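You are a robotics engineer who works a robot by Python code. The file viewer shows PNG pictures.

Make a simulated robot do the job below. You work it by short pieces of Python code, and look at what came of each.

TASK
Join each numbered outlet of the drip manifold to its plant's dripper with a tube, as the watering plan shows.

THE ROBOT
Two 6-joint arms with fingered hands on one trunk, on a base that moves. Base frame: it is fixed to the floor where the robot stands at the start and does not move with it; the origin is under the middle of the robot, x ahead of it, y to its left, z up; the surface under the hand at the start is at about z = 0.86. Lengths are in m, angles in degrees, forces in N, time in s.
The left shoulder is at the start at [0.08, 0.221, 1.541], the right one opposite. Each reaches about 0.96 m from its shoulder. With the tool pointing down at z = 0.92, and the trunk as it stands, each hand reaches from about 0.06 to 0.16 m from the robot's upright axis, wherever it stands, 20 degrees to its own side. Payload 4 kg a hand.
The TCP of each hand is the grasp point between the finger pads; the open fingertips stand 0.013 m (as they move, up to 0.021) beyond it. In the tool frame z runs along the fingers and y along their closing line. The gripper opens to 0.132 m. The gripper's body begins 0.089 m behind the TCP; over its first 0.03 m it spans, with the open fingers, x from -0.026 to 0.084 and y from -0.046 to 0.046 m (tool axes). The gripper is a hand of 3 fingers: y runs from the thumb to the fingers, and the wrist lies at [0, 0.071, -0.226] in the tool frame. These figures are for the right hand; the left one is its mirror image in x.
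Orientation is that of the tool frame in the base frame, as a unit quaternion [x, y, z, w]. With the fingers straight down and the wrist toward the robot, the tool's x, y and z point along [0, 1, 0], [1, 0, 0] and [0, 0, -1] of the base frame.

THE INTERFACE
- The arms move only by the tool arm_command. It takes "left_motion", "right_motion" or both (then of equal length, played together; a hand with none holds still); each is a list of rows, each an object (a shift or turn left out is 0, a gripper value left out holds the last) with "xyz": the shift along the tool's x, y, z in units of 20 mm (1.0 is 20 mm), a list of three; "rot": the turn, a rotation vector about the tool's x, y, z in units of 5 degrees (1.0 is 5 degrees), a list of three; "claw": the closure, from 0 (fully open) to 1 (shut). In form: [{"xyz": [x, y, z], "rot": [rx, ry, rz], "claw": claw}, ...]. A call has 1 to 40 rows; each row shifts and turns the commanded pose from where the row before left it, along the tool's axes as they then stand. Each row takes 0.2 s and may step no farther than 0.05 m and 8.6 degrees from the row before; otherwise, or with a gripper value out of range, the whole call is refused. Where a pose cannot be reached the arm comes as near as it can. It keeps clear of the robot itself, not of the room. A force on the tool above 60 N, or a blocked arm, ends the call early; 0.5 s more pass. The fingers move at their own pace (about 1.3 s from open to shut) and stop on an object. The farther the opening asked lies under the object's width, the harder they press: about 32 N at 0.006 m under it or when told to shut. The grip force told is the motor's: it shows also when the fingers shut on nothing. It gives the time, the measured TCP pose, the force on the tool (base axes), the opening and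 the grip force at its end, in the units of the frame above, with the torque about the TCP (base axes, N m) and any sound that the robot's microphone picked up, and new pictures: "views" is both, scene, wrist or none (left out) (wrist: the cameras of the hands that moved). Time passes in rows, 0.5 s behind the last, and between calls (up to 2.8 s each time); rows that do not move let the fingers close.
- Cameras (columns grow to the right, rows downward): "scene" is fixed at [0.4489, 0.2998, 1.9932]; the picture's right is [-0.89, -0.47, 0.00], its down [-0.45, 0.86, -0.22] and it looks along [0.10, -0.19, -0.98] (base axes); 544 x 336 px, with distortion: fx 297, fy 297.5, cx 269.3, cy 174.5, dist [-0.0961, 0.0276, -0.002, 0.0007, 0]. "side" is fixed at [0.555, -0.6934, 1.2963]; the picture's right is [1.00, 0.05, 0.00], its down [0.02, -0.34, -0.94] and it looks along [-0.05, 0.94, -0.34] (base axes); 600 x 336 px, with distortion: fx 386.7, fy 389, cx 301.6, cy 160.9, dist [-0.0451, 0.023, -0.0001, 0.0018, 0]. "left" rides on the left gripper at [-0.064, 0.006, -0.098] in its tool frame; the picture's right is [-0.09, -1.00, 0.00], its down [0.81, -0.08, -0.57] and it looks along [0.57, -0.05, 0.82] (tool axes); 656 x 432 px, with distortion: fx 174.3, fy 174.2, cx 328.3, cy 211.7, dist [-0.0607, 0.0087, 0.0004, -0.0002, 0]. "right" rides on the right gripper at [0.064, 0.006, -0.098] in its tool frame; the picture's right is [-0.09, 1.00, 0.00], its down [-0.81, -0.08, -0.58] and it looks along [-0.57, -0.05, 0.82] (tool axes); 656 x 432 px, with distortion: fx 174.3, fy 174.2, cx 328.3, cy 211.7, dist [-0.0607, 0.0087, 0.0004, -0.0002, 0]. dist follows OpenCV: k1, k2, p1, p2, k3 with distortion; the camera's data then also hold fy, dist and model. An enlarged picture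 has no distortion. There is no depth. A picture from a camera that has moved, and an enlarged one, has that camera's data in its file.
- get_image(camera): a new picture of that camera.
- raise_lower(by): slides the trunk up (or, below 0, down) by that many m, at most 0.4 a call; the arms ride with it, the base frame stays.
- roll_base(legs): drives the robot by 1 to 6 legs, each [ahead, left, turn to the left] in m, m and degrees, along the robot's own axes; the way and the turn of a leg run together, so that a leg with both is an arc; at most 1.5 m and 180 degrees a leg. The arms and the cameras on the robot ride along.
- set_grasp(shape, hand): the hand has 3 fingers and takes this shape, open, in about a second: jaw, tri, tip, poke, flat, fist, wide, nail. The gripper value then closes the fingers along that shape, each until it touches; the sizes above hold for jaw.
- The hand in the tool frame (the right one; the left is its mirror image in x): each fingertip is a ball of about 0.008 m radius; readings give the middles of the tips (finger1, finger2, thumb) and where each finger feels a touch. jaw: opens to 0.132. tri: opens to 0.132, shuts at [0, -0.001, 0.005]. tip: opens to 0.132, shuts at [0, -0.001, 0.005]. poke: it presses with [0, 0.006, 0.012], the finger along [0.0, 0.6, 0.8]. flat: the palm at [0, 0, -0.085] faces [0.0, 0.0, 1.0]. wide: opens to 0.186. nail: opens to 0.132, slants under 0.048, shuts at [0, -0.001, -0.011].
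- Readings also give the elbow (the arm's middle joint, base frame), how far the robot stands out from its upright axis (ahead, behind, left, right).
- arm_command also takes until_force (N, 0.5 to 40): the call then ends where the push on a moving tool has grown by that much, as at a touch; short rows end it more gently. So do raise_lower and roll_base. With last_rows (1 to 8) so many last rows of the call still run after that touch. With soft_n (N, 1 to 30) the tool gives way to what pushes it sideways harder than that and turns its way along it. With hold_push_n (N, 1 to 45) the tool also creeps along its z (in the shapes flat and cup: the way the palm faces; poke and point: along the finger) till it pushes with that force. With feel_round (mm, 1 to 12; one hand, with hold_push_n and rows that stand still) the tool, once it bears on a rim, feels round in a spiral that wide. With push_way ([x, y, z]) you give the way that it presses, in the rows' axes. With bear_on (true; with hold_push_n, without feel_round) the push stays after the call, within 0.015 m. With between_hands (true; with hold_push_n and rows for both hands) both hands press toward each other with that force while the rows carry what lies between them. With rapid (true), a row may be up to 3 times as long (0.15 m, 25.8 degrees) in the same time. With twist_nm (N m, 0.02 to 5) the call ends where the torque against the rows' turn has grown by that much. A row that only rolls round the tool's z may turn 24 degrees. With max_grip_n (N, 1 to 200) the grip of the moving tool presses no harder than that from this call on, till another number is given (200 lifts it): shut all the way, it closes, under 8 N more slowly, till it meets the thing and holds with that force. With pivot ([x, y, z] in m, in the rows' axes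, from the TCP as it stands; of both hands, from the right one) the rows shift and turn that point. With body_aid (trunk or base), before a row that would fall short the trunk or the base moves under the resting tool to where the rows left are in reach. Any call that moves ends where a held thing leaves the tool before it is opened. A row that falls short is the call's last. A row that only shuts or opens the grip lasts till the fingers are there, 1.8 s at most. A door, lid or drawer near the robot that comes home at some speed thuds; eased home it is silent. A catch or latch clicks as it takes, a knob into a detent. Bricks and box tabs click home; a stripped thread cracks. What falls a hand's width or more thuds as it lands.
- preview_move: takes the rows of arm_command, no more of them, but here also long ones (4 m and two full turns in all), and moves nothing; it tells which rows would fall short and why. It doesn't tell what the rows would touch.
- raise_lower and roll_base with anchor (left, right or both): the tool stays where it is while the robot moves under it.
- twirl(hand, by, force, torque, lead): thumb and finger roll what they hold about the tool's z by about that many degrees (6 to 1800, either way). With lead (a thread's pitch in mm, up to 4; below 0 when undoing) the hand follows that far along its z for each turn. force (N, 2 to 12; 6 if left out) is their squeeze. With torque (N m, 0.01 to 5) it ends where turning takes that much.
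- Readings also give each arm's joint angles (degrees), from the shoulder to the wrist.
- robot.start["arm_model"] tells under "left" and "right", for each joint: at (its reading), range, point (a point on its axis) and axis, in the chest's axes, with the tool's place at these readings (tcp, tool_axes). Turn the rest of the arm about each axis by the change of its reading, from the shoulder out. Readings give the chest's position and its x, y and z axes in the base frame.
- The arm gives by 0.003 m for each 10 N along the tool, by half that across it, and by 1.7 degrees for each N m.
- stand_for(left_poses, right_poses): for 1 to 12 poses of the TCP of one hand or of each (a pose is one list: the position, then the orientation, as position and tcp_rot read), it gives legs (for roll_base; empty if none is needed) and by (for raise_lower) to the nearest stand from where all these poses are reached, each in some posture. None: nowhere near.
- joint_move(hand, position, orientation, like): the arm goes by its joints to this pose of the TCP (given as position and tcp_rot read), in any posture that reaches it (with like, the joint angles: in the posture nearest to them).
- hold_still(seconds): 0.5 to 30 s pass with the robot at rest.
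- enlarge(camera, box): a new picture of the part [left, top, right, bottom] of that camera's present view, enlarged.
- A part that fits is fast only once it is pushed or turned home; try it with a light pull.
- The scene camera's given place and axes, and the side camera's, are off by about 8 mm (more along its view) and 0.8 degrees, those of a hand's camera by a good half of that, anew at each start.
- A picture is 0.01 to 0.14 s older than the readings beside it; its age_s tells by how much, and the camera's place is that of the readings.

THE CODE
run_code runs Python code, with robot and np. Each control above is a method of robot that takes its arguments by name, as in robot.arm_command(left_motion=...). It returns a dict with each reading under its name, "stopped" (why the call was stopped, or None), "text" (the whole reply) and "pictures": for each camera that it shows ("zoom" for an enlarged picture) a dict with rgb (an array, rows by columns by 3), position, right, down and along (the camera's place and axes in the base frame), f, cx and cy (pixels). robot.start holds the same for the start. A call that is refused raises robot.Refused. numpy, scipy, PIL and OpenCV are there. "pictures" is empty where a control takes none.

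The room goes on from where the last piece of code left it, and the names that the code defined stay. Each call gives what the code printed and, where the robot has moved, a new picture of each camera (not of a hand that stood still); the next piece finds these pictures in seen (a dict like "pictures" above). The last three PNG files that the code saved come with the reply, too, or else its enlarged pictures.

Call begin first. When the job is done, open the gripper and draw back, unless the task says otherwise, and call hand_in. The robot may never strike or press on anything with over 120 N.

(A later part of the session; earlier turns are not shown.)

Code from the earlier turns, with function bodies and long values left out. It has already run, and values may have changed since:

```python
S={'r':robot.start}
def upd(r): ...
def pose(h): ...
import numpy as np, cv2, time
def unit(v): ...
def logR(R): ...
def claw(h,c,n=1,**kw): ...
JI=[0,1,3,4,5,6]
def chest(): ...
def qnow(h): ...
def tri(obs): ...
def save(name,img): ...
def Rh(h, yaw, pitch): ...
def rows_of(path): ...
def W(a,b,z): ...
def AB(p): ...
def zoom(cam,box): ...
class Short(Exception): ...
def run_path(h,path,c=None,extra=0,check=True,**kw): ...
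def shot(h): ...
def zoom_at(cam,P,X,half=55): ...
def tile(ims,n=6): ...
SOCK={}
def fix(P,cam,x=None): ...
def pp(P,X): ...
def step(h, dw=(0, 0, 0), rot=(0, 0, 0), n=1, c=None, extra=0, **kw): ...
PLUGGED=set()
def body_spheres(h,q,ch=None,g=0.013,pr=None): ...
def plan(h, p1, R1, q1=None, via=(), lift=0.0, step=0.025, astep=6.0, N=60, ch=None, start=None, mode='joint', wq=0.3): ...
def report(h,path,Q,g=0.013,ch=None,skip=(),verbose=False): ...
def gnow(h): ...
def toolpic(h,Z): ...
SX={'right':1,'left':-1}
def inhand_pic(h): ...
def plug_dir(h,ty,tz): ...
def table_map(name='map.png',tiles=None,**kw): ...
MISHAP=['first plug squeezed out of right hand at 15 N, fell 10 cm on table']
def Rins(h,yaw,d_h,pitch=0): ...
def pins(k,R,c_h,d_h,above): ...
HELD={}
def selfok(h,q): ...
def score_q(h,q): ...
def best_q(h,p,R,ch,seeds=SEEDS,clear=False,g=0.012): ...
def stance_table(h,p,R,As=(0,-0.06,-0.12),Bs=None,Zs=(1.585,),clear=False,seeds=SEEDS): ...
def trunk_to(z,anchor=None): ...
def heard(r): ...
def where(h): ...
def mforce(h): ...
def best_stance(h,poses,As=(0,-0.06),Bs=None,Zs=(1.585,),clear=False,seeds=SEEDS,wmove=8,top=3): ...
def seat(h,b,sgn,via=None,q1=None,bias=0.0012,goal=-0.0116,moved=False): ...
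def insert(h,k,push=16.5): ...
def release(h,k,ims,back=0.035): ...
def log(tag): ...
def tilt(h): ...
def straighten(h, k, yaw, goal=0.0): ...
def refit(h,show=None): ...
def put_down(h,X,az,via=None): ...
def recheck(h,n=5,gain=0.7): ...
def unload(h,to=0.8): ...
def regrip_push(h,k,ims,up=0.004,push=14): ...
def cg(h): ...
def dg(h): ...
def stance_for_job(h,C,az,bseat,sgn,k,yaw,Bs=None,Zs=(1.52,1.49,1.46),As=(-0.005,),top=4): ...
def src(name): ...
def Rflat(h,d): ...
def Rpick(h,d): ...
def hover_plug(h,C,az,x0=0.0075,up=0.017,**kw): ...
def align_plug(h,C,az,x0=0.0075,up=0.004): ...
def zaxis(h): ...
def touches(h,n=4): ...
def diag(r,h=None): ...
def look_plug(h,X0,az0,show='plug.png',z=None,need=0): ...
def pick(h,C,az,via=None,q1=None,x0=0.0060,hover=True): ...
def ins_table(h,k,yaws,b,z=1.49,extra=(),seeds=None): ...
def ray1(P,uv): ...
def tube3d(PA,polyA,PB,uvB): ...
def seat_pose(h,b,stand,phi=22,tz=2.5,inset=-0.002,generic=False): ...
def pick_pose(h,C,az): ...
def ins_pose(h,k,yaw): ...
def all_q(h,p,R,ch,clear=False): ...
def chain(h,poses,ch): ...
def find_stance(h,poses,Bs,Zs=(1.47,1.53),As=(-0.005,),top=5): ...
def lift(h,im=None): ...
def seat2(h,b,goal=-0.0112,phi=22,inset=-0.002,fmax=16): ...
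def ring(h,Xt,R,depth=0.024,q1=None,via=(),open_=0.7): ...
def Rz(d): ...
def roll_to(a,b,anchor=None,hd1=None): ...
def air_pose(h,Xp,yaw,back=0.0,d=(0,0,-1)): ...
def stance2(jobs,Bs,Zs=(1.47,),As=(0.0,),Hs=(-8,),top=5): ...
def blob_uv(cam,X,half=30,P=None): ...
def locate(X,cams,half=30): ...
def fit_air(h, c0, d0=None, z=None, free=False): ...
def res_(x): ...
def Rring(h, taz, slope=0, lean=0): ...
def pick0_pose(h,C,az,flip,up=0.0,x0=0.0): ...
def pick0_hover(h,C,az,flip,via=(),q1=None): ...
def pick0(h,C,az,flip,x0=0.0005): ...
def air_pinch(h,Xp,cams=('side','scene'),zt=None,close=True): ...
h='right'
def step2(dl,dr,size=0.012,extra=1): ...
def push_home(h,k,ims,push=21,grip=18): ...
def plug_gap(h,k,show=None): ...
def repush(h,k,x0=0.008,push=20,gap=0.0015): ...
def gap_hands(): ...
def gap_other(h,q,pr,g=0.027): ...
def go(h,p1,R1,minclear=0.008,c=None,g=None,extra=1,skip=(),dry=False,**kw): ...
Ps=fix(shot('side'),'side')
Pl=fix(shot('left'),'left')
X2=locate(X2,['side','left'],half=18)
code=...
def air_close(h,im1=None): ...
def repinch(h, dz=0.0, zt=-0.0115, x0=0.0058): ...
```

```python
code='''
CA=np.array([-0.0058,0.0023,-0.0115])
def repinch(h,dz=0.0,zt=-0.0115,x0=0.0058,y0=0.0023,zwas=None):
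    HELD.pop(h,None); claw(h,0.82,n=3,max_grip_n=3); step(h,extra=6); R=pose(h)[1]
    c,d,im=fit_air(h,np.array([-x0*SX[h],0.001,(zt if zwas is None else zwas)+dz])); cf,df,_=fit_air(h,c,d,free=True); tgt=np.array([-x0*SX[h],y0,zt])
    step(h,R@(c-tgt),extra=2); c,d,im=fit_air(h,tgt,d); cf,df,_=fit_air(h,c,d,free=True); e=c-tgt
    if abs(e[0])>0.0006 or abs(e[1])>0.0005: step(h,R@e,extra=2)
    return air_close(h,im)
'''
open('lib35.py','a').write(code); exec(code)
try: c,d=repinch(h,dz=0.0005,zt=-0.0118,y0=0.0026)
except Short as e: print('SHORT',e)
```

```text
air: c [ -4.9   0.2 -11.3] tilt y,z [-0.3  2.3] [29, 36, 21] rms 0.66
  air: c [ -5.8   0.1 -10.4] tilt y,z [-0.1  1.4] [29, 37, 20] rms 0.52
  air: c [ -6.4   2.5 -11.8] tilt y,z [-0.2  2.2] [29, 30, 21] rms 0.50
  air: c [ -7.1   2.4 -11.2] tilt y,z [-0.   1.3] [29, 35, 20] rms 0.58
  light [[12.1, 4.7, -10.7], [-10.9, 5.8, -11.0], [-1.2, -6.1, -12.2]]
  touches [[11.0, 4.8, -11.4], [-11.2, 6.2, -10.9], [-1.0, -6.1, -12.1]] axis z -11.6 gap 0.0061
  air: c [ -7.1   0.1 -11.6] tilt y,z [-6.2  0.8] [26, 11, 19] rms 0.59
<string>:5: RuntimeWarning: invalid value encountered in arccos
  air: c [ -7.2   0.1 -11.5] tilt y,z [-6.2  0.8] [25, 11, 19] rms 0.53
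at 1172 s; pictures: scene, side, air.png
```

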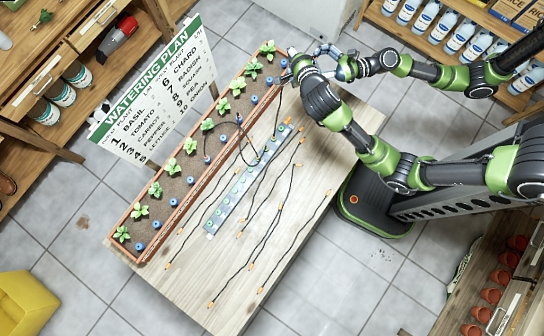

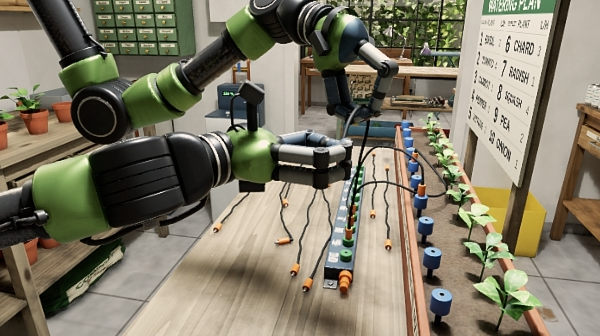

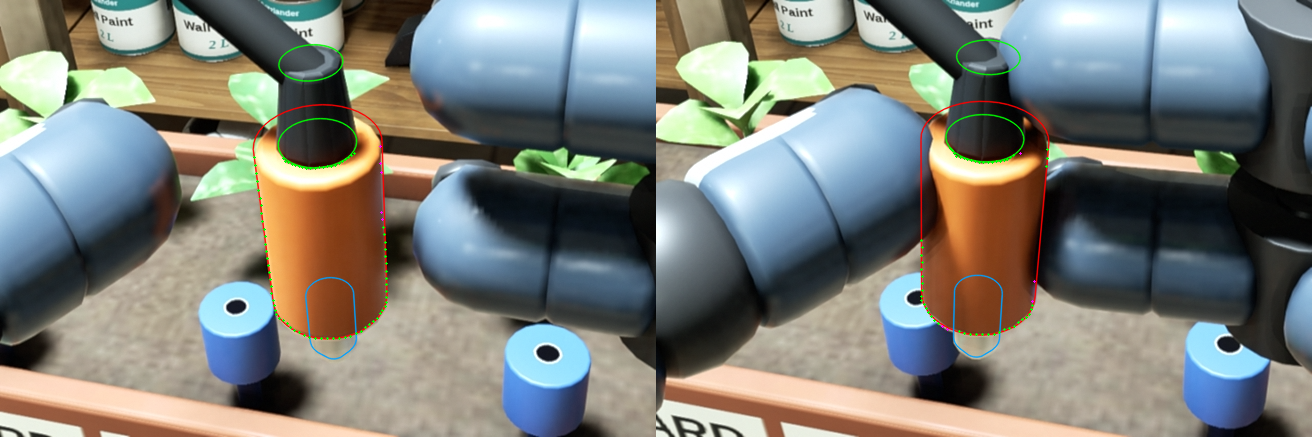

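```python
code='''
def unring(h,up=0.08):
    try: claw(h,0.35,n=5)
    except Short as e: print(e); claw(h,0.35,n=4)
    step(h,extra=2); step(h,-pose(h)[1][:,2]*up*0.6+[0,0,up*0.6],n=6,extra=1); claw(h,0.7,n=2)
def to_socket(h,k,yaw,via=(),q1=None,above=0.016):
    c,d=HELD[h]; Ri=Rins(h,yaw,d); go(h,pins(k,Ri,c,d,above),Ri,via=via,q1=q1,step=0.012,astep=3.5,N=80,minclear=0.002)
    c,d,im=fit_air(h,c,d); c0=HELD[h][0]
    ray=c-toolpic(h,dict(f=1))['position']; c=c+ray/ray[0]*(c0[0]-c[0])*0.5; HELD[h]=(c,d); return im
'''
open('lib35.py','a').write(code); exec(code)
try:
    unring('left')
    go('left',W(.55,.10,1.25),Rh('left',10,55))
    im=to_socket(h,'d10',3,via=[W(.72,-.20,1.10)],q1=[-14,18,0,55,108,-32,-25])
    ims=insert(h,'d10'); diag(S['r'])
except Short as e: print('SHORT',e)
```

```text
rows 10 start (0.2284, 'table', 'elbow') min (0.2289, 'table', 'elbow') at 1 end (0.234, 'table', 'elbow') margin 5 q [  17   22  126   47 -110  102]
rows 16 start (0.1767, 'plants', 'dj') min (0.0238, 'd10', 'tip') at 16 end (0.0238, 'd10', 'tip') margin 44 q [-12  15  64 100 -31 -19]
  air: c [ -5.7   0.8 -11.5] tilt y,z [ 2.5 -7.3] [20, 12, 18] rms 0.36
  hole-tip (a,b,z) mm [  0.71   3.99 -17.58] hole-known [ 0.29 -0.24] rad 3.98 rms 0.02 ok lean [-6.1 -9.9]
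  hole-tip (a,b,z) mm [ 0.44 -0.18 -7.07] hole-known [0.02 0.61] rad 4.01 rms 0.04 ok lean [-0.3  0. ]
  hole-tip (a,b,z) mm [ 0.03  0.41 -6.06] hole-known [ 0.69 -0.12] rad 4.00 rms 0.03 ok lean [-0.3  0. ]
  first touch: depth 2.5 mm [-0.6, -0.1, 1.6] [0.0, 0.0, 0.05] []
   F [-0.3 -0.1  0.6] grip 13.0 gap 0.0064 tips [[12.0, 9.0, -10.8], [-12.3, 11.1, -10.7], [-0.3, -11.3, -13.3]] [[9.7, 4.7, -10.1], [-11.7, 7.3, -13.1], [-0.5, -6.3, -12.3]]
at 1190 s; pictures: scene, right, left, side, ins.png
```

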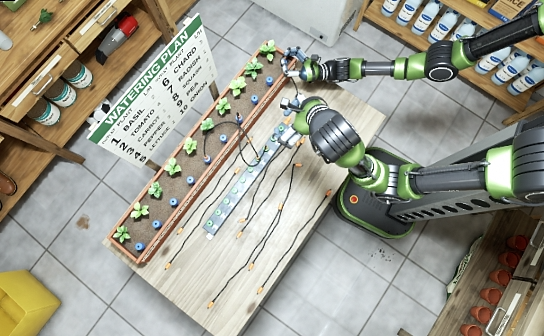

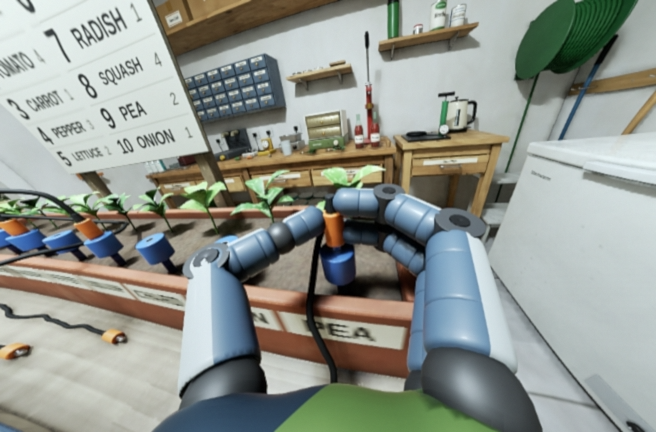

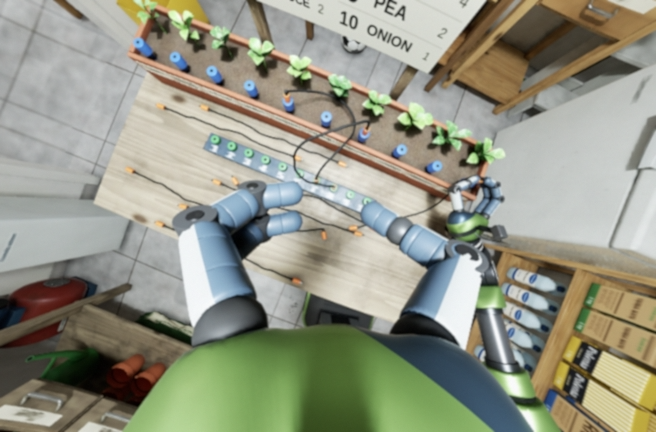

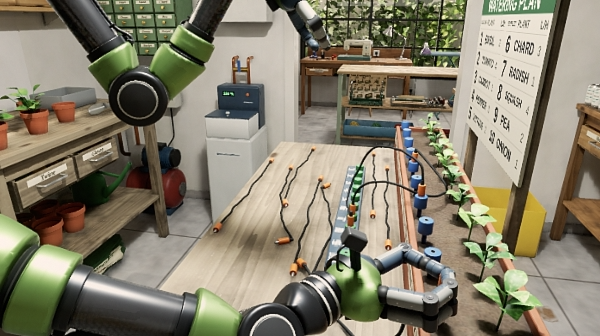

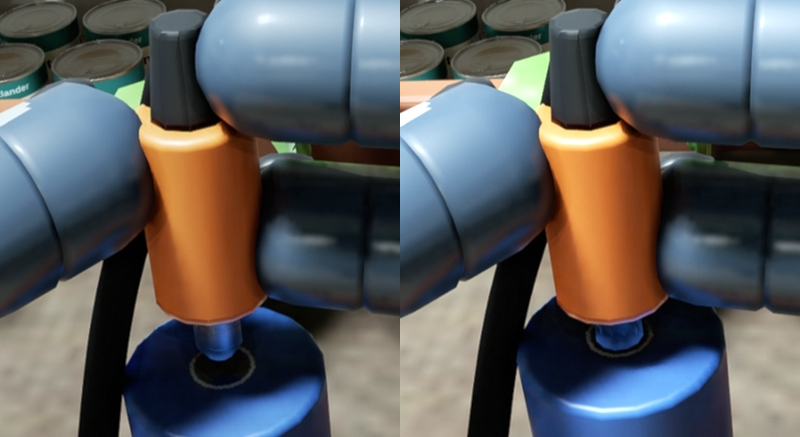

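```python
try:
    ok=push_home(h,'d10',ims); print(ok); diag(S['r'])
except Short as e: print('SHORT',e)
```

```text
pushed: depth 8.7 mm [-4.1, -2.0, 7.4] [-0.08, 0.18, -0.01] ['heard: snap'] stopped in row 19 (right hand): the force on the tool changed by as mu
True
   F [0.6 0.1 1.2] grip 18.4 gap 0.0057 tips [[12.1, 10.0, -10.9], [-12.6, 12.1, -11.1], [0.5, -10.5, -13.0]] [[10.4, 5.3, -8.8], [-12.9, 8.9, -12.1], [0.1, -5.3, -11.6]]
at 1195 s; pictures: scene, right, side, ins.png
```

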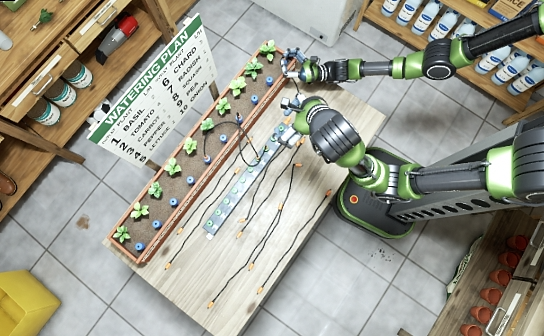

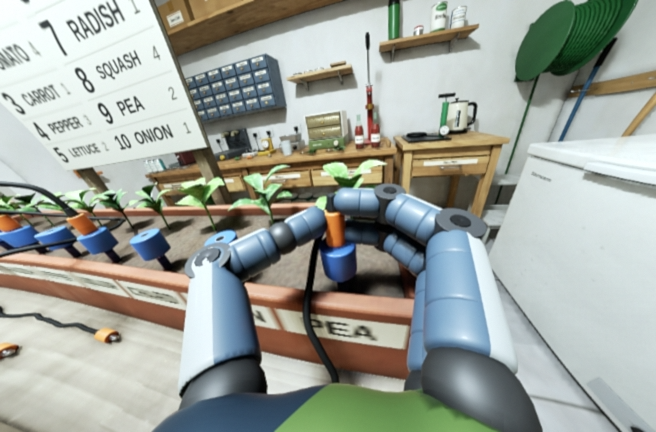

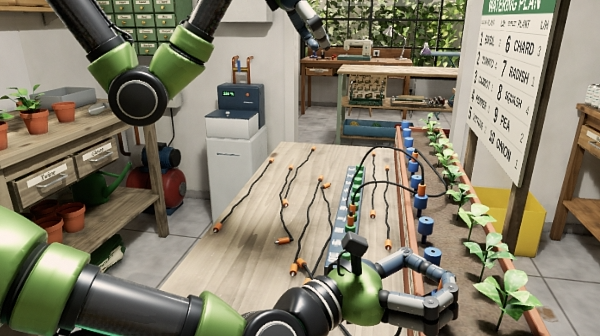

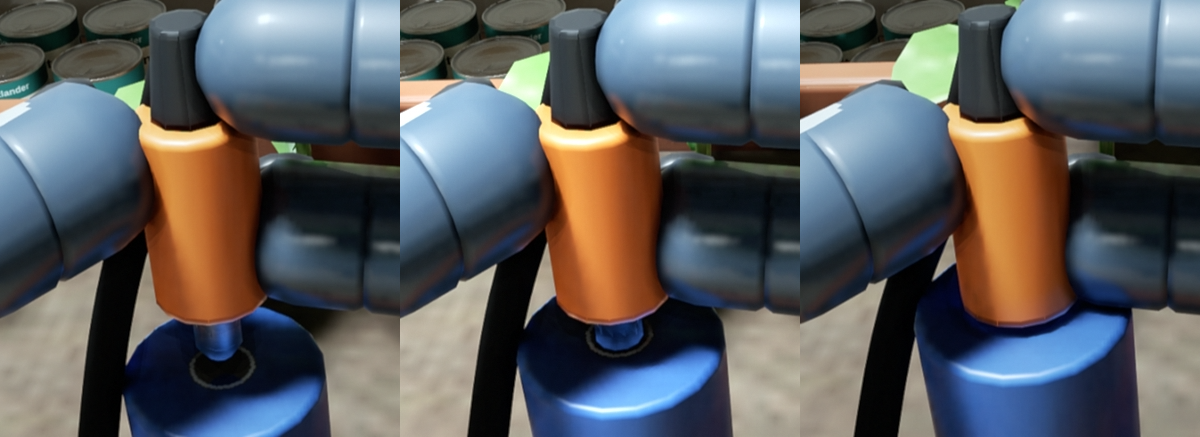

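```python
code='''
def finish(h,k,ims,up=0.0035,push=18):
    unload(h); claw(h,0.86,n=2); step(h,[0,0,up],extra=1)
    upd(robot.arm_command(**{h+'_motion':[{'claw':1.0}]*6},max_grip_n=5)); r=upd(robot.arm_command(**{h+'_motion':[{'claw':1.0}]*3},max_grip_n=17)); diag(r,h)
    r=step(h,[0,0,-0.018],n=18,until_force=push); print('  second push',heard(r),(r['stopped'] or '')[:60]); ims.append(inhand_pic(h)['rgb'])
    release(h,k,ims); save('ins.png',tile([i[:,130:530] for i in ims[-3:-1]+[plug_gap(h,k)]],3))
'''
open('lib35.py','a').write(code); exec(code)
try:
    finish(h,'d10',ims)
    go(h,W(.60,-.30,1.10),Rh(h,-5,30),via=[W(.68,-.21,1.07)],minclear=0.002)
except Short as e: print('SHORT',e)
print(PLUGGED)
```

```text
F [ 0.3  1.2 -0.3] grip 17.3 gap 0.0064 tips [[11.5, 9.9, -10.7], [-12.2, 12.5, -11.0], [-0.4, -11.1, -12.7]] [[9.3, 3.9, -11.8], [-10.7, 8.0, -12.9], [-0.2, -5.4, -13.3]]
  second push [] stopped in row 14 (right hand): the force on the tool change
  pull [-0.24  1.15 -3.62] []
  after [-0.1, -0.6, -0.3] None []
rows 16 start (0.0127, 'd10', 'tip') min (0.0201, 'pd10', 'tip') at 1 end (0.1701, 'pd10', 'tip') margin 26 q [ -9  -9 121  35 -53  75]
{'o8', 'd10', 'd7', 'o9', 'o7', 'd5'}
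at 1216 s; pictures: scene, right, side, ins.png
```

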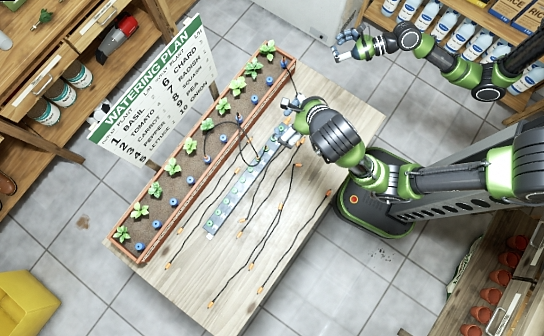

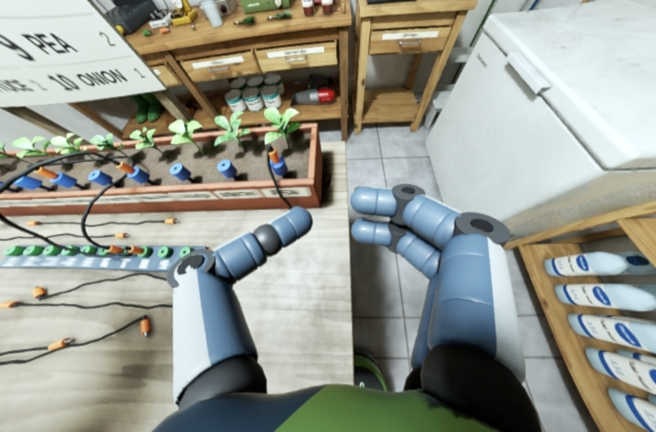

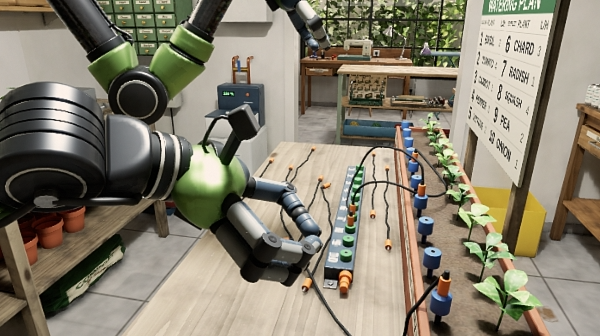

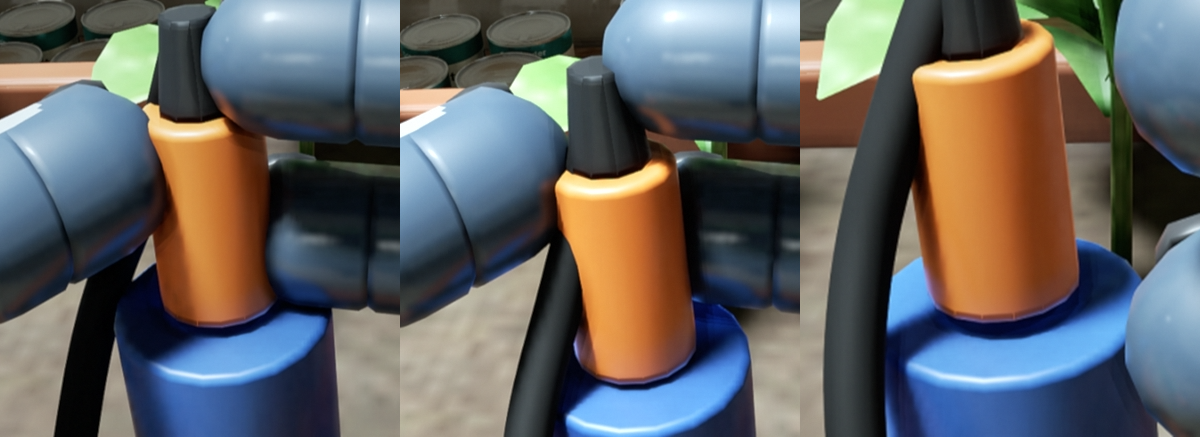

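```python
code='''
def side_gaps(ks,name='gaps.png',cam='side'):
    P=fix(shot(cam),cam); ims=[]
    for k in ks:
        X=SOCK[k]+[0,0,0.008]; half=P['f']*0.036/np.linalg.norm(X-P['position']); Z=fix(zoom_at(cam,P,X,half),cam); u=pp(Z,X)[0]; s=Z['f']*0.017/np.linalg.norm(X-P['position'])
        M=np.array([[s/150,0,u[0]-s],[0,s/150,u[1]-s*1.2]]); im=cv2.warpAffine(Z['rgb'],M,(300,360),flags=cv2.INTER_CUBIC|cv2.WARP_INVERSE_MAP); cv2.putText(im,k,(4,22),0,0.8,(255,255,0),2); ims.append(im)
    save(name,tile(ims,min(5,len(ims))))
'''
open('lib35.py','a').write(code); exec(code)
side_gaps(['d10','d7','d5','o9','o8'])
```

```text
at 1216 s; pictures: gaps.png
```

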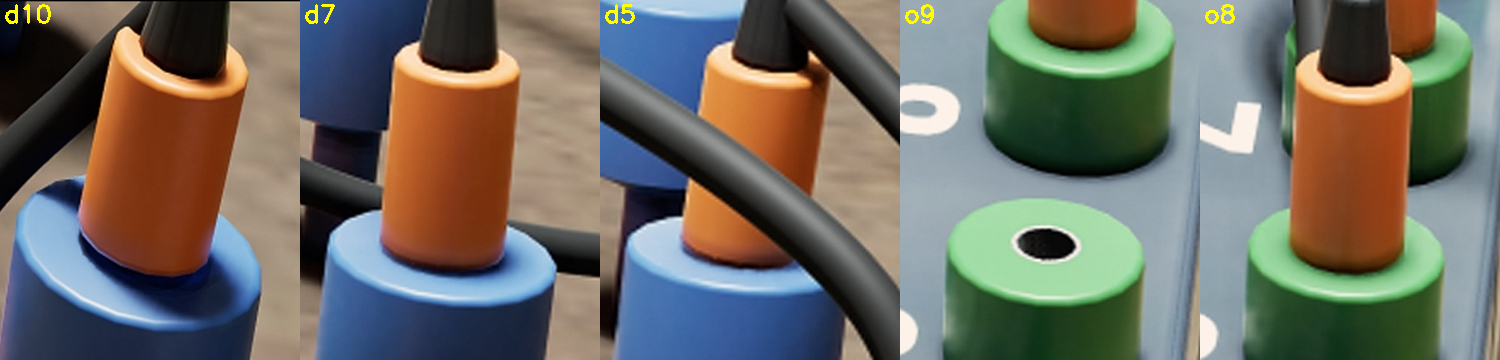

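```python
PLUGGED.discard('o9'); MISHAP.append('o9 plug came out again after first insertion (probably tube caught on left hand as it lifted away); fell ~5 cm to table')
try:
    go('left',W(.42,.30,1.22),Rh('left',35,50))
    go('right',W(.52,-.50,1.10),Rh('right',-10,45))
except Short as e: print('SHORT',e)
table_map()
```

```text
rows 10 start (0.234, 'table', 'elbow') min (0.2328, 'table', 'elbow') at 2 end (0.2462, 'table', 'elbow') margin 5 q [  45   13  130   48 -104   94]
rows 10 start (0.1696, 'pd10', 'tip') min (0.1843, 'pd10', 'dj') at 1 end (0.2737, 'table', 'dj') margin 14 q [ 29 -14 133  52 -89  68]
at 1221 s; pictures: scene, right, left, side, map.png
```

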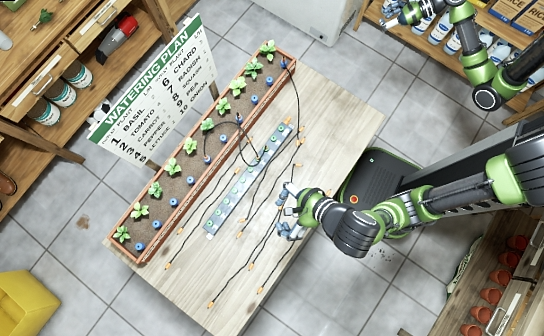

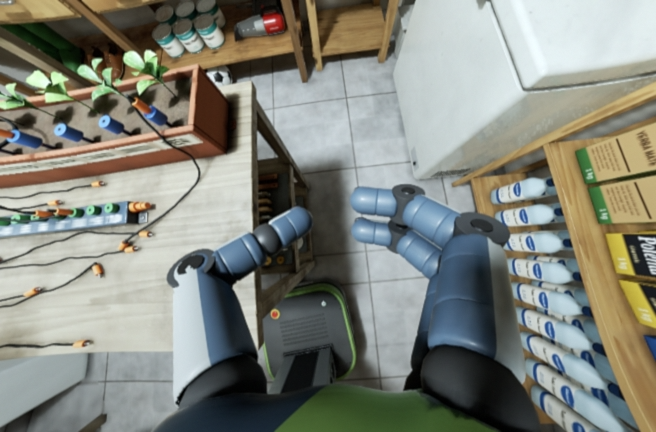

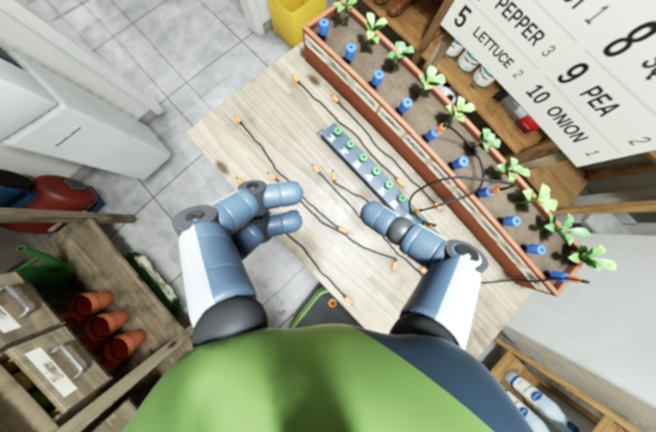

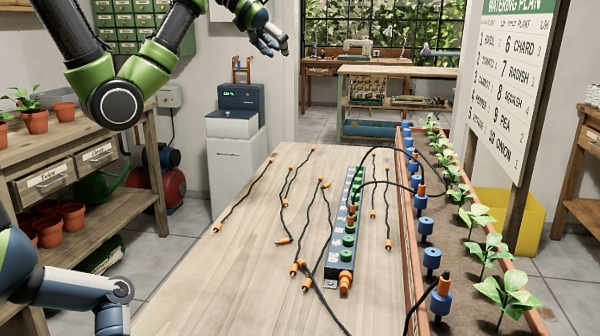

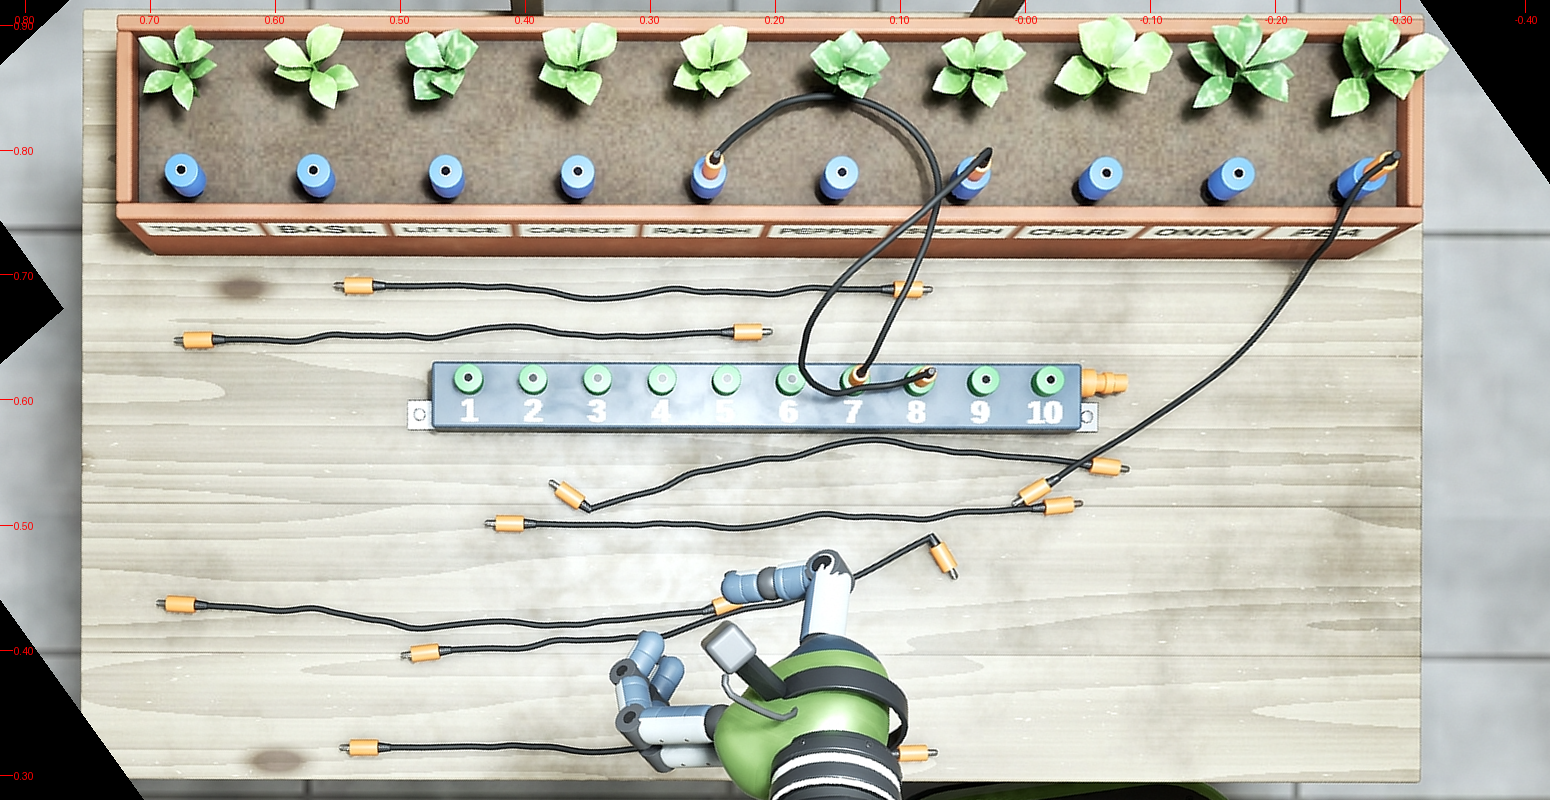

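```python
MISHAP[-1]='o9 plug was pulled out again after first insertion (likely tube stayed on left fingers as the hand lifted); it swung/fell to the table, height unknown (<=30 cm)'
code='''
def repush(h,k,x0=0.008,push=18,gap=0.001):
    pc,Rc=where(h); tgt=np.array([-x0*SX[h],0.001,-0.0112]); c0=Rc.T@(SOCK[k]+[0,0,0.0109+gap]-pc)
    claw(h,0.8,n=2); step(h,Rc@(c0-tgt),n=4,extra=1)
    c,d,im0=fit_air(h,tgt,Rc.T@np.array([0,0,-1.])); step(h,Rc@(c-tgt),extra=1)
    upd(robot.arm_command(**{h+'_motion':[{'claw':1.0}]*8},max_grip_n=5)); r=upd(robot.arm_command(**{h+'_motion':[{'claw':1.0}]*3},max_grip_n=17)); diag(r,h)
    r=step(h,[0,0,-0.018],n=18,until_force=push); print('  second push',heard(r),(r['stopped'] or '')[:60]); im1=inhand_pic(h)['rgb']
    print('  left at',unload(h,to=3.0)); claw(h,0.83,n=3); Rn=pose(h)[1]; r=step(h,-Rn[:,2]*0.035+[0,0,0.005],n=5,extra=1)
    save('ins.png',tile([i[:,130:530] for i in (im0,im1,plug_gap(h,k))],3))
'''
open('lib35.py','a').write(code); exec(code)
try:
    claw(h,0.8,n=2,max_grip_n=5)
    Ri=Rins(h,-3,unit([-1,-0.07,0.02])); p=SOCK['d10']+[0,0,0.012]-Ri@np.array([-0.008,0,0.03])
    go(h,p,Ri,via=[W(.62,-.27,1.05)],q1=[-14,15,0,64,100,-28,-19],minclear=0.002)
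    repush(h,'d10'); side_gaps(['d10'])
except Short as e: print('SHORT',e)
```

```text
rows 16 start (0.2717, 'table', 'dj') min (0.0267, 'd10', 'tip') at 16 end (0.0267, 'd10', 'tip') margin 16 q [-17   9  68 114 -22 -29]
  air: c [ -7.    0.6 -11.2] tilt y,z [-2.9  1.2] [29, 27, 16] rms 0.54
   F [-0.4 -0.7 -0.1] grip 16.7 gap 0.0069 tips [[12.4, 11.0, -10.6], [-11.7, 12.8, -11.1], [0.2, -11.1, -13.4]] [[11.0, 4.7, -9.1], [-10.6, 8.3, -9.5], [0.3, -4.5, -12.7]]
  second push [] stopped in row 15 (right hand): the force on the tool change
  left at [-0.17  0.29  2.45]
at 1240 s; pictures: scene, right, side, ins.png, gaps.png
```

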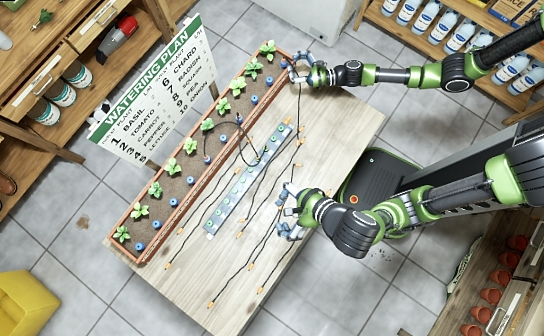

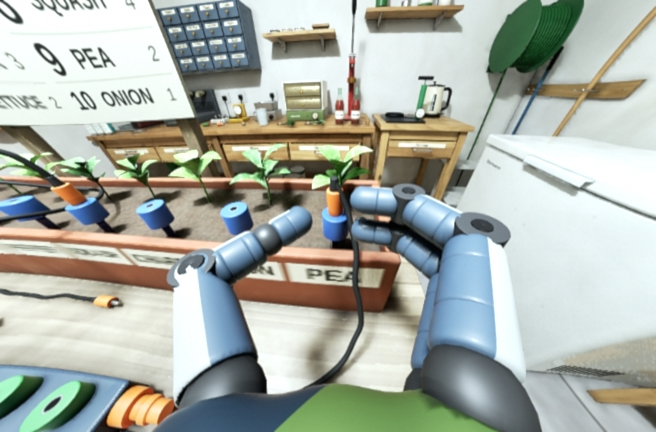

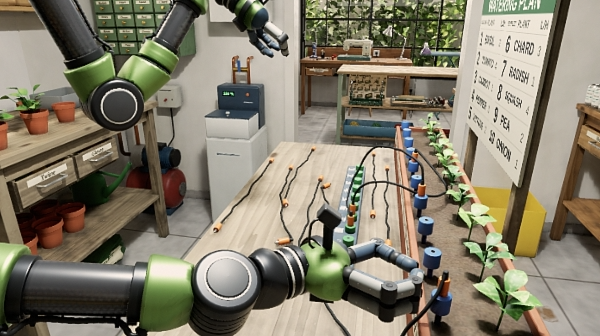

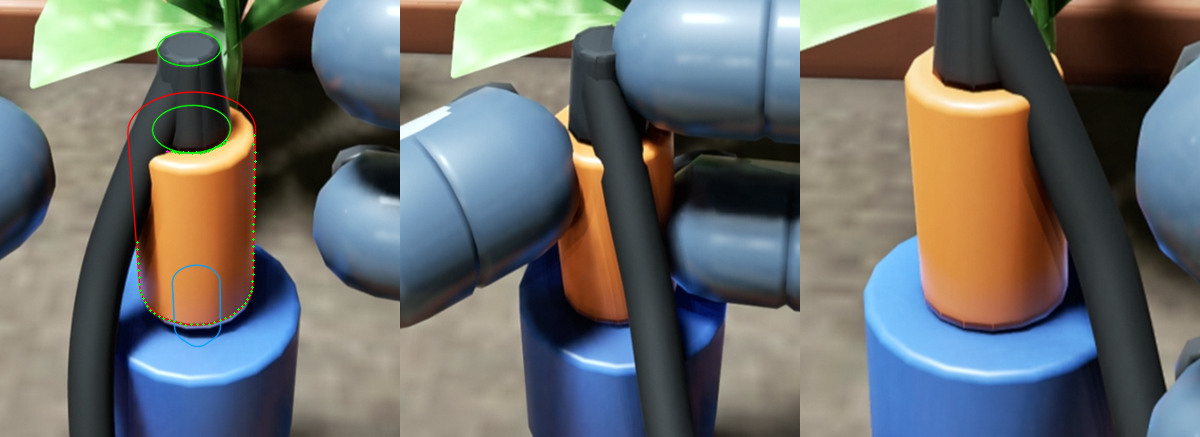

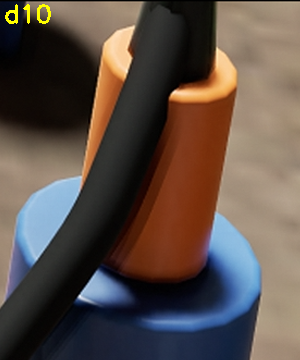

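```python
try:
    go(h,W(.60,-.225,1.0),Rh(h,0,35),minclear=0.002)
except Short as e: print('SHORT',e)
Pr=fix(shot(h),h); Zs=fix(zoom('side',[290,230,480,336]),'side'); Zc=fix(zoom('scene',[260,50,340,150]),'scene'); save('a.png',Zs['rgb']); save('b.png',Zc['rgb'])
```

```text
rows 13 start (0.0218, 'd10', 'tip') min (0.0294, 'd10', 'tip') at 1 end (0.1114, 'planter', 'dj') margin 45 q [-18  -5 102  38 -43  71]
at 1243 s; pictures: scene, right, side, a.png, b.png
```

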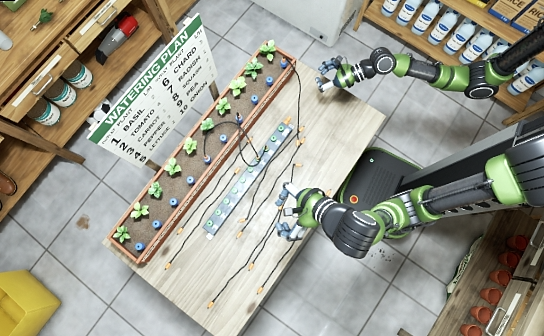

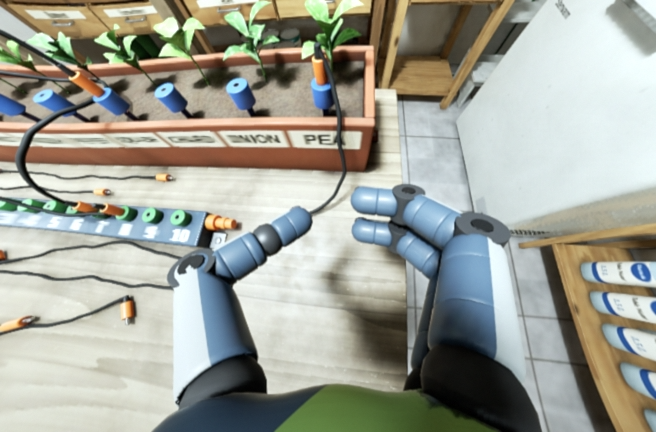

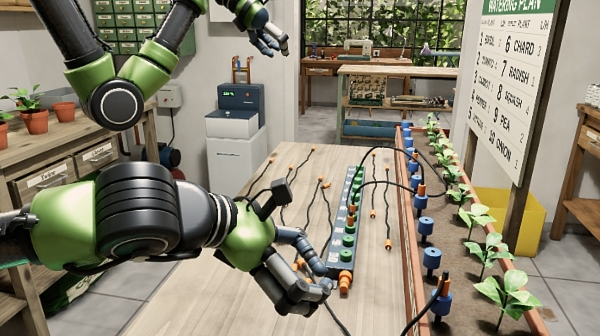

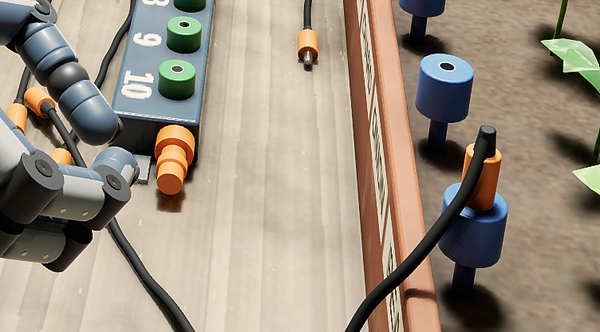

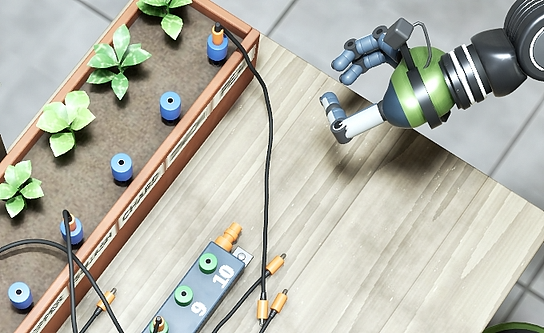

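```python
polyC=[(222,32),(240,48),(252,68),(264,88),(271,115),(270,150),(267,190),(265,240),(263,290)]
for uv in [(333,90),(339,115),(340,140),(344,160),(343,178),(333,197),(315,212)]:
    X,e=tube3d(Zc,polyC,Pr,uv); print(uv,np.round(AB(X),4),round(e,1),np.round(pp(Zs,X)[0]))
```

```text
(333, 90) [ 0.7313 -0.2175  0.9871] 0.1 [460. 224.]
(339, 115) [ 0.7172 -0.2241  0.9694] 0.0 [418. 268.]
(340, 140) [ 0.7032 -0.2258  0.9475] 0.1 [375. 310.]
(344, 160) [ 0.6936 -0.2311  0.923 ] 0.0 [344. 365.]
(343, 178) [ 0.6796 -0.2308  0.9028] 0.0 [304. 398.]
(333, 197) [ 0.6598 -0.2181  0.8835] 0.1 [252. 401.]
(315, 212) [ 0.6415 -0.1922  0.8671] 0.0 [210. 375.]
at 1243 s; pictures: none, as the robot has not moved
```

```python
code='''
def unring(h,back=0.09):
    try: claw(h,0.05,n=7)
    except Short as e: print(e); claw(h,0.05,n=5)
    step(h,extra=2); z=pose(h)[1][:,2]; v=unit(np.r_[-z[:2],0]) if np.linalg.norm(z[:2])>0.3 else np.array([0,0,1.])
    r=step(h,v*back*0.7-z*back*0.3,n=9,until_force=2.5); print('  unring',r['stopped'] and r['stopped'][:70],r[h+'_force'],r.get(h+'_touch'),heard(r))
    if r['stopped']: raise Short('tube caught?')
'''
open('lib35.py','a').write(code); exec(code)
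try:
    Rg=Rh(h,-8,42); ring(h,W(.682,-.231,.907),Rg,depth=0.023); save('a.png',shot(h)['rgb'])
    go(h,W(.62,-.15,1.08),Rring(h,-35,0,25),via=[W(.66,-.22,.96)],step=0.012,astep=4,minclear=0.002,extra=3)
except Short as e: print('SHORT',e)
diag(S['r'])
```

```text
rows 4 start (0.1108, 'planter', 'tip') min (0.0488, 'planter', 'tip') at 4 end (0.0488, 'planter', 'tip') margin 50 q [-17   5  83  36 -37  77]
rows 5 start (0.0473, 'planter', 'tip') min (0.0046, 'planter', 'tip') at 5 end (0.0046, 'planter', 'tip') margin 64 q [-14  13  66  46 -32  64]
rows 20 start (0.0052, 'planter', 'tip') min (0.0103, 'planter', 'tip') at 1 end (0.1217, 'pd10', 'tip') margin 25 q [-17  15 100  33 -57 147]
   F [ 1.5 -0.5 -1.1] grip 5.2 gap 0.0 tips [[12.6, 4.9, -11.2], [-11.8, 4.6, -11.5], [0.1, -3.9, -12.9]] [[10.8, 5.4, -9.8], [-11.9, 7.3, -9.8], [-0.9, -3.6, -11.6]]
at 1256 s; pictures: scene, right, side, a.png
```

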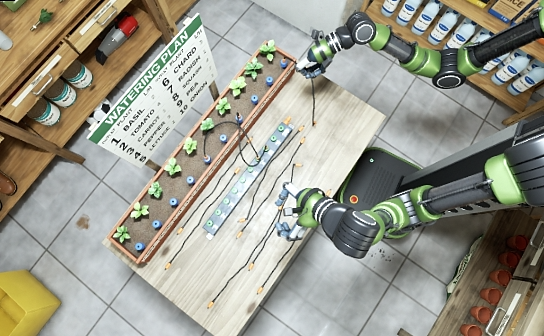

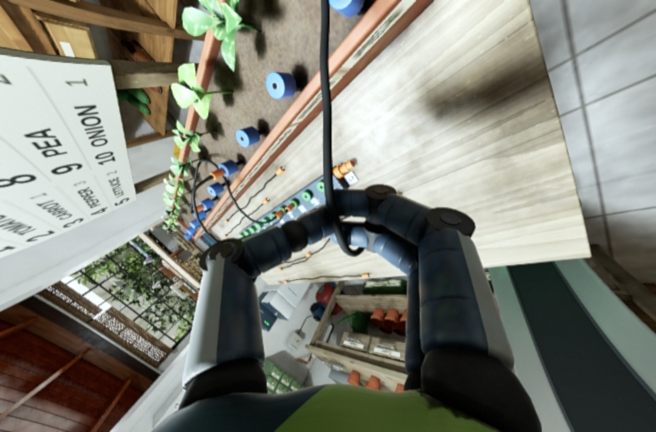

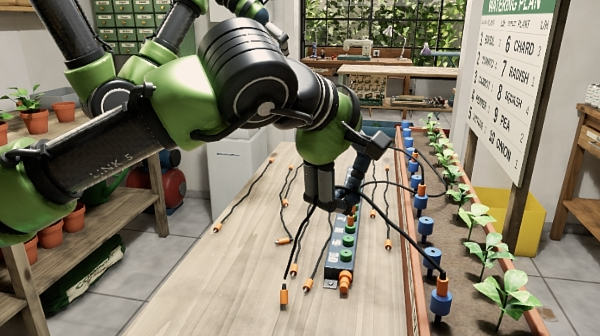

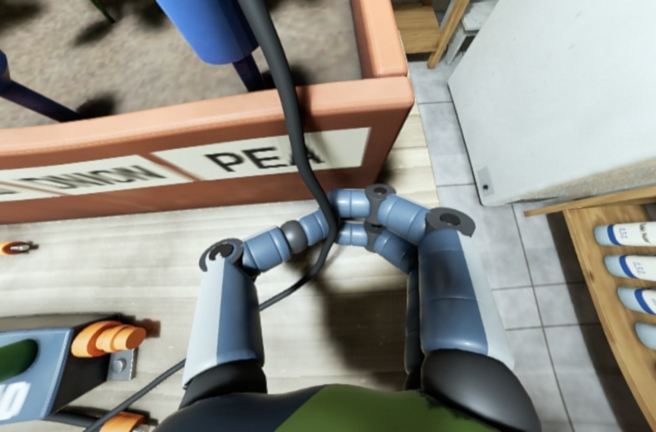

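```python
code='''
def slide(h,p,R=None,guard=4.0):
    p0,R0=pose(h); w=np.zeros(3) if R is None else np.degrees(logR(R@R0.T)); n=int(max(np.linalg.norm(p-p0)/0.005,np.linalg.norm(w)/3,1))+1
    n=min(n,38); r=step(h,p-p0,w,n=n,until_force=guard); r2=step(h,extra=2); print('  slide',r['stopped'] and r['stopped'][:60],np.round(AB(mforce(h)),1),np.round(AB(pose(h)[0]),3),heard(r))
    return not r['stopped']
'''
open('lib35.py','a').write(code); exec(code)
try:
    upd(robot.arm_command(**{h+'_motion':[{'claw':1.0}]*3},max_grip_n=1.5)); diag(S['r'])
    slide(h,W(.645,-.035,1.165),Rring(h,-50,0,30),guard=3.0); diag(S['r'])
except Short as e: print('SHORT',e)
```

```text
F [-0.1 -0.3 -0.5] grip 2.0 gap 0.0 tips [[12.6, 4.9, -11.2], [-11.8, 4.6, -11.5], [0.4, -4.4, -12.3]] [[10.8, 5.4, -9.8], [-11.9, 7.3, -9.8], [-0.9, -3.6, -11.6]]
SHORT ['right hand out of reach, approached as far as the arm can: row 26 (row 26: joint 6 at its end (1 is at the shoulder); short by 0.007 m and 2.0 degrees)']
at 1264 s; pictures: scene, right, side
```

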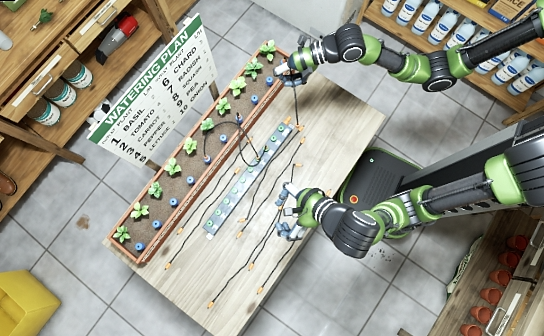

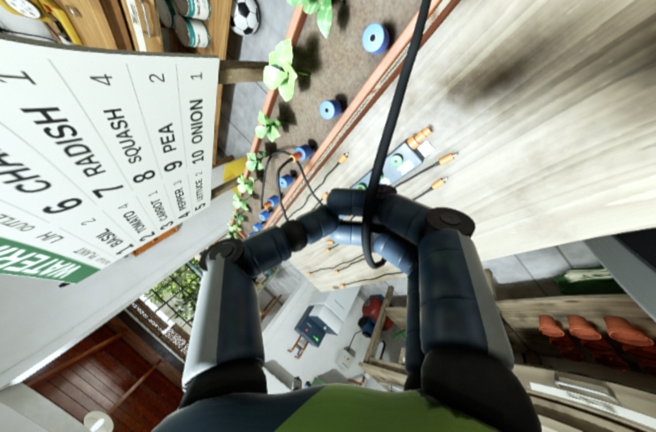

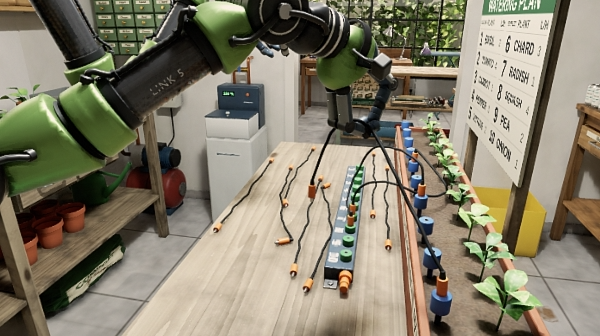

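```python
try:
    roll_to(0.0,-0.06,anchor='right',hd1=0)
    slide(h,W(.665,-.03,1.155),Rring(h,-58,0,25),guard=3.0); upd(robot.hold_still(seconds=3))
except Short as e: print('SHORT',e)
print(np.round(qnow(h)[JI]))
for yaw in (12,16,20):
    print(yaw,[(round(s),np.round(q[JI]).astype(int).tolist()) for s,q in all_q('left',*ins_pose('left','o9',yaw),chest(),True)],[(round(s),np.round(q[JI]).astype(int).tolist()) for s,q in all_q('left',*air_pose('left',W(.61,.03,1.03),yaw,0.045),chest())])
```

```text
base [ 0.001 -0.063] 0.1 None
  slide None [ 0.4 -0.8 -1. ] [ 0.665 -0.03   1.155] []
[-12.  18. 110.  12. -63. 170.]
12 [(26, [-29, 7, 55, 4, 24, 84])] [(15, [-37, -5, 87, 46, 12, 45]), (15, [-37, -5, 87, -134, -12, -135])]
16 [(23, [-32, 8, 53, 18, 26, 71]), (2, [-32, 8, 53, -162, -26, -109])] [(16, [-39, -3, 85, 61, 17, 30]), (16, [-39, -3, 85, -119, -17, -150])]
20 [(21, [-34, 9, 51, 30, 28, 61]), (14, [-34, 9, 51, -150, -28, -119])] [(14, [-41, -1, 83, 69, 23, 23]), (14, [-41, -1, 83, -111, -23, -157])]
at 1277 s; pictures: scene, right, left, side
```

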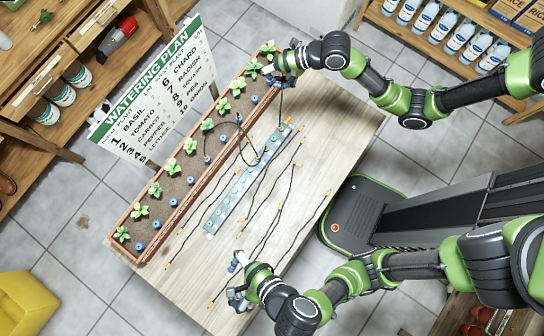

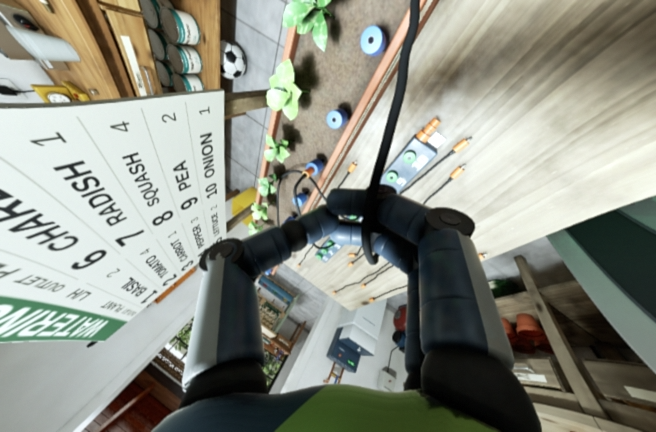

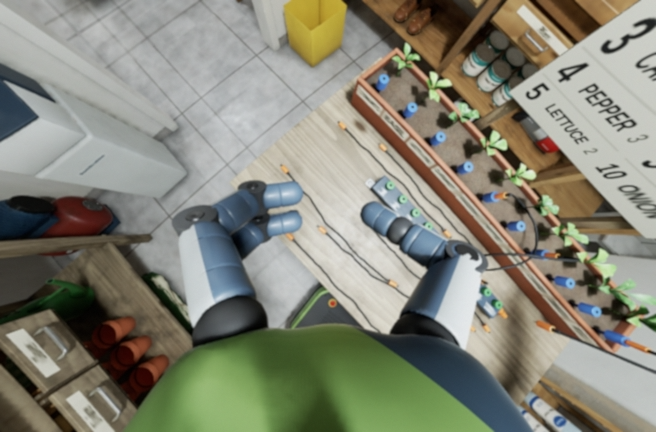

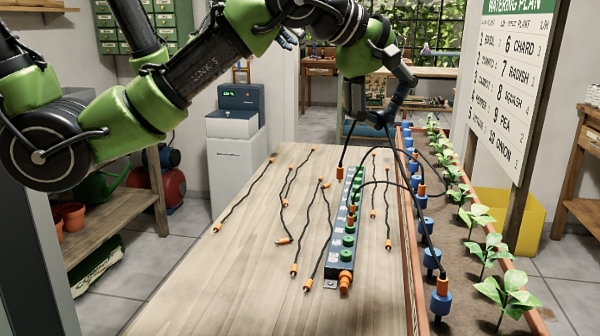

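```python
try:
    step('right',W(.002,-.004,-.003),extra=6)
    Ps=fix(shot('side'),'side'); Pl=fix(shot('left'),'left')
    X2=np.array(tri([(Ps,(340,174)),(Pl,(544,326))])); X2=locate(X2,['side','scene'],half=16)
    h='left'; claw(h,0.7,n=2,max_grip_n=5)
    p,R=air_pose(h,X2,16,back=0.045)
    go(h,p,R,via=[W(.52,.28,1.14),W(.545,.10,1.06)],q1=[-39,-3,0,85,61,17,30])
    c,d=air_pinch(h,X2)
except Short as e: print('SHORT',e)
```

```text
located [0.5862 0.038  1.0344] miss mm [0.5 0.5]
rows 30 start (0.2467, 'table', 'elbow') min (0.1094, 'po8', 'tip') at 29 end (0.1102, 'po8', 'dj') margin 14 q [-41  -8  90  66  18  25]
  located [0.5858 0.0371 1.0341] miss mm [0.7 0.7 0.7]
  air: c [-0.4 -0.2 31.5] tilt y,z [0.1 0.8] [29, 39, 21] rms 0.33
  air: c [-0.7 -0.2 30.7] tilt y,z [-0.   1.5] [28, 38, 21] rms 0.32
  air: c [  7.3   1.1 -11.5] tilt y,z [0.  0.7] [23, 34, 21] rms 0.66
  air: c [  6.3   1.1 -12.5] tilt y,z [-0.   1.9] [20, 32, 21] rms 0.44
  size says dz [-0.8 -1. ]
  air: c [  5.6   1.9 -11.5] tilt y,z [-0.   1.7] [19, 32, 21] rms 0.47
  light [[-10.6, 4.9, -10.9], [11.2, 5.8, -11.2], [0.9, -5.8, -10.8]]
  touches [[-11.0, 5.1, -11.7], [10.8, 6.0, -11.0], [0.8, -6.0, -11.9]] axis z -11.8 gap 0.0067
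  air: c [  6.2   0.1 -11.8] tilt y,z [-5.6 -0.1] [17, 12, 21] rms 0.54
  air: c [  6.2   0.1 -11.8] tilt y,z [-5.6 -0. ] [16, 12, 21] rms 0.52
at 1310 s; pictures: scene, right, left, side, loc.png, air.png
```

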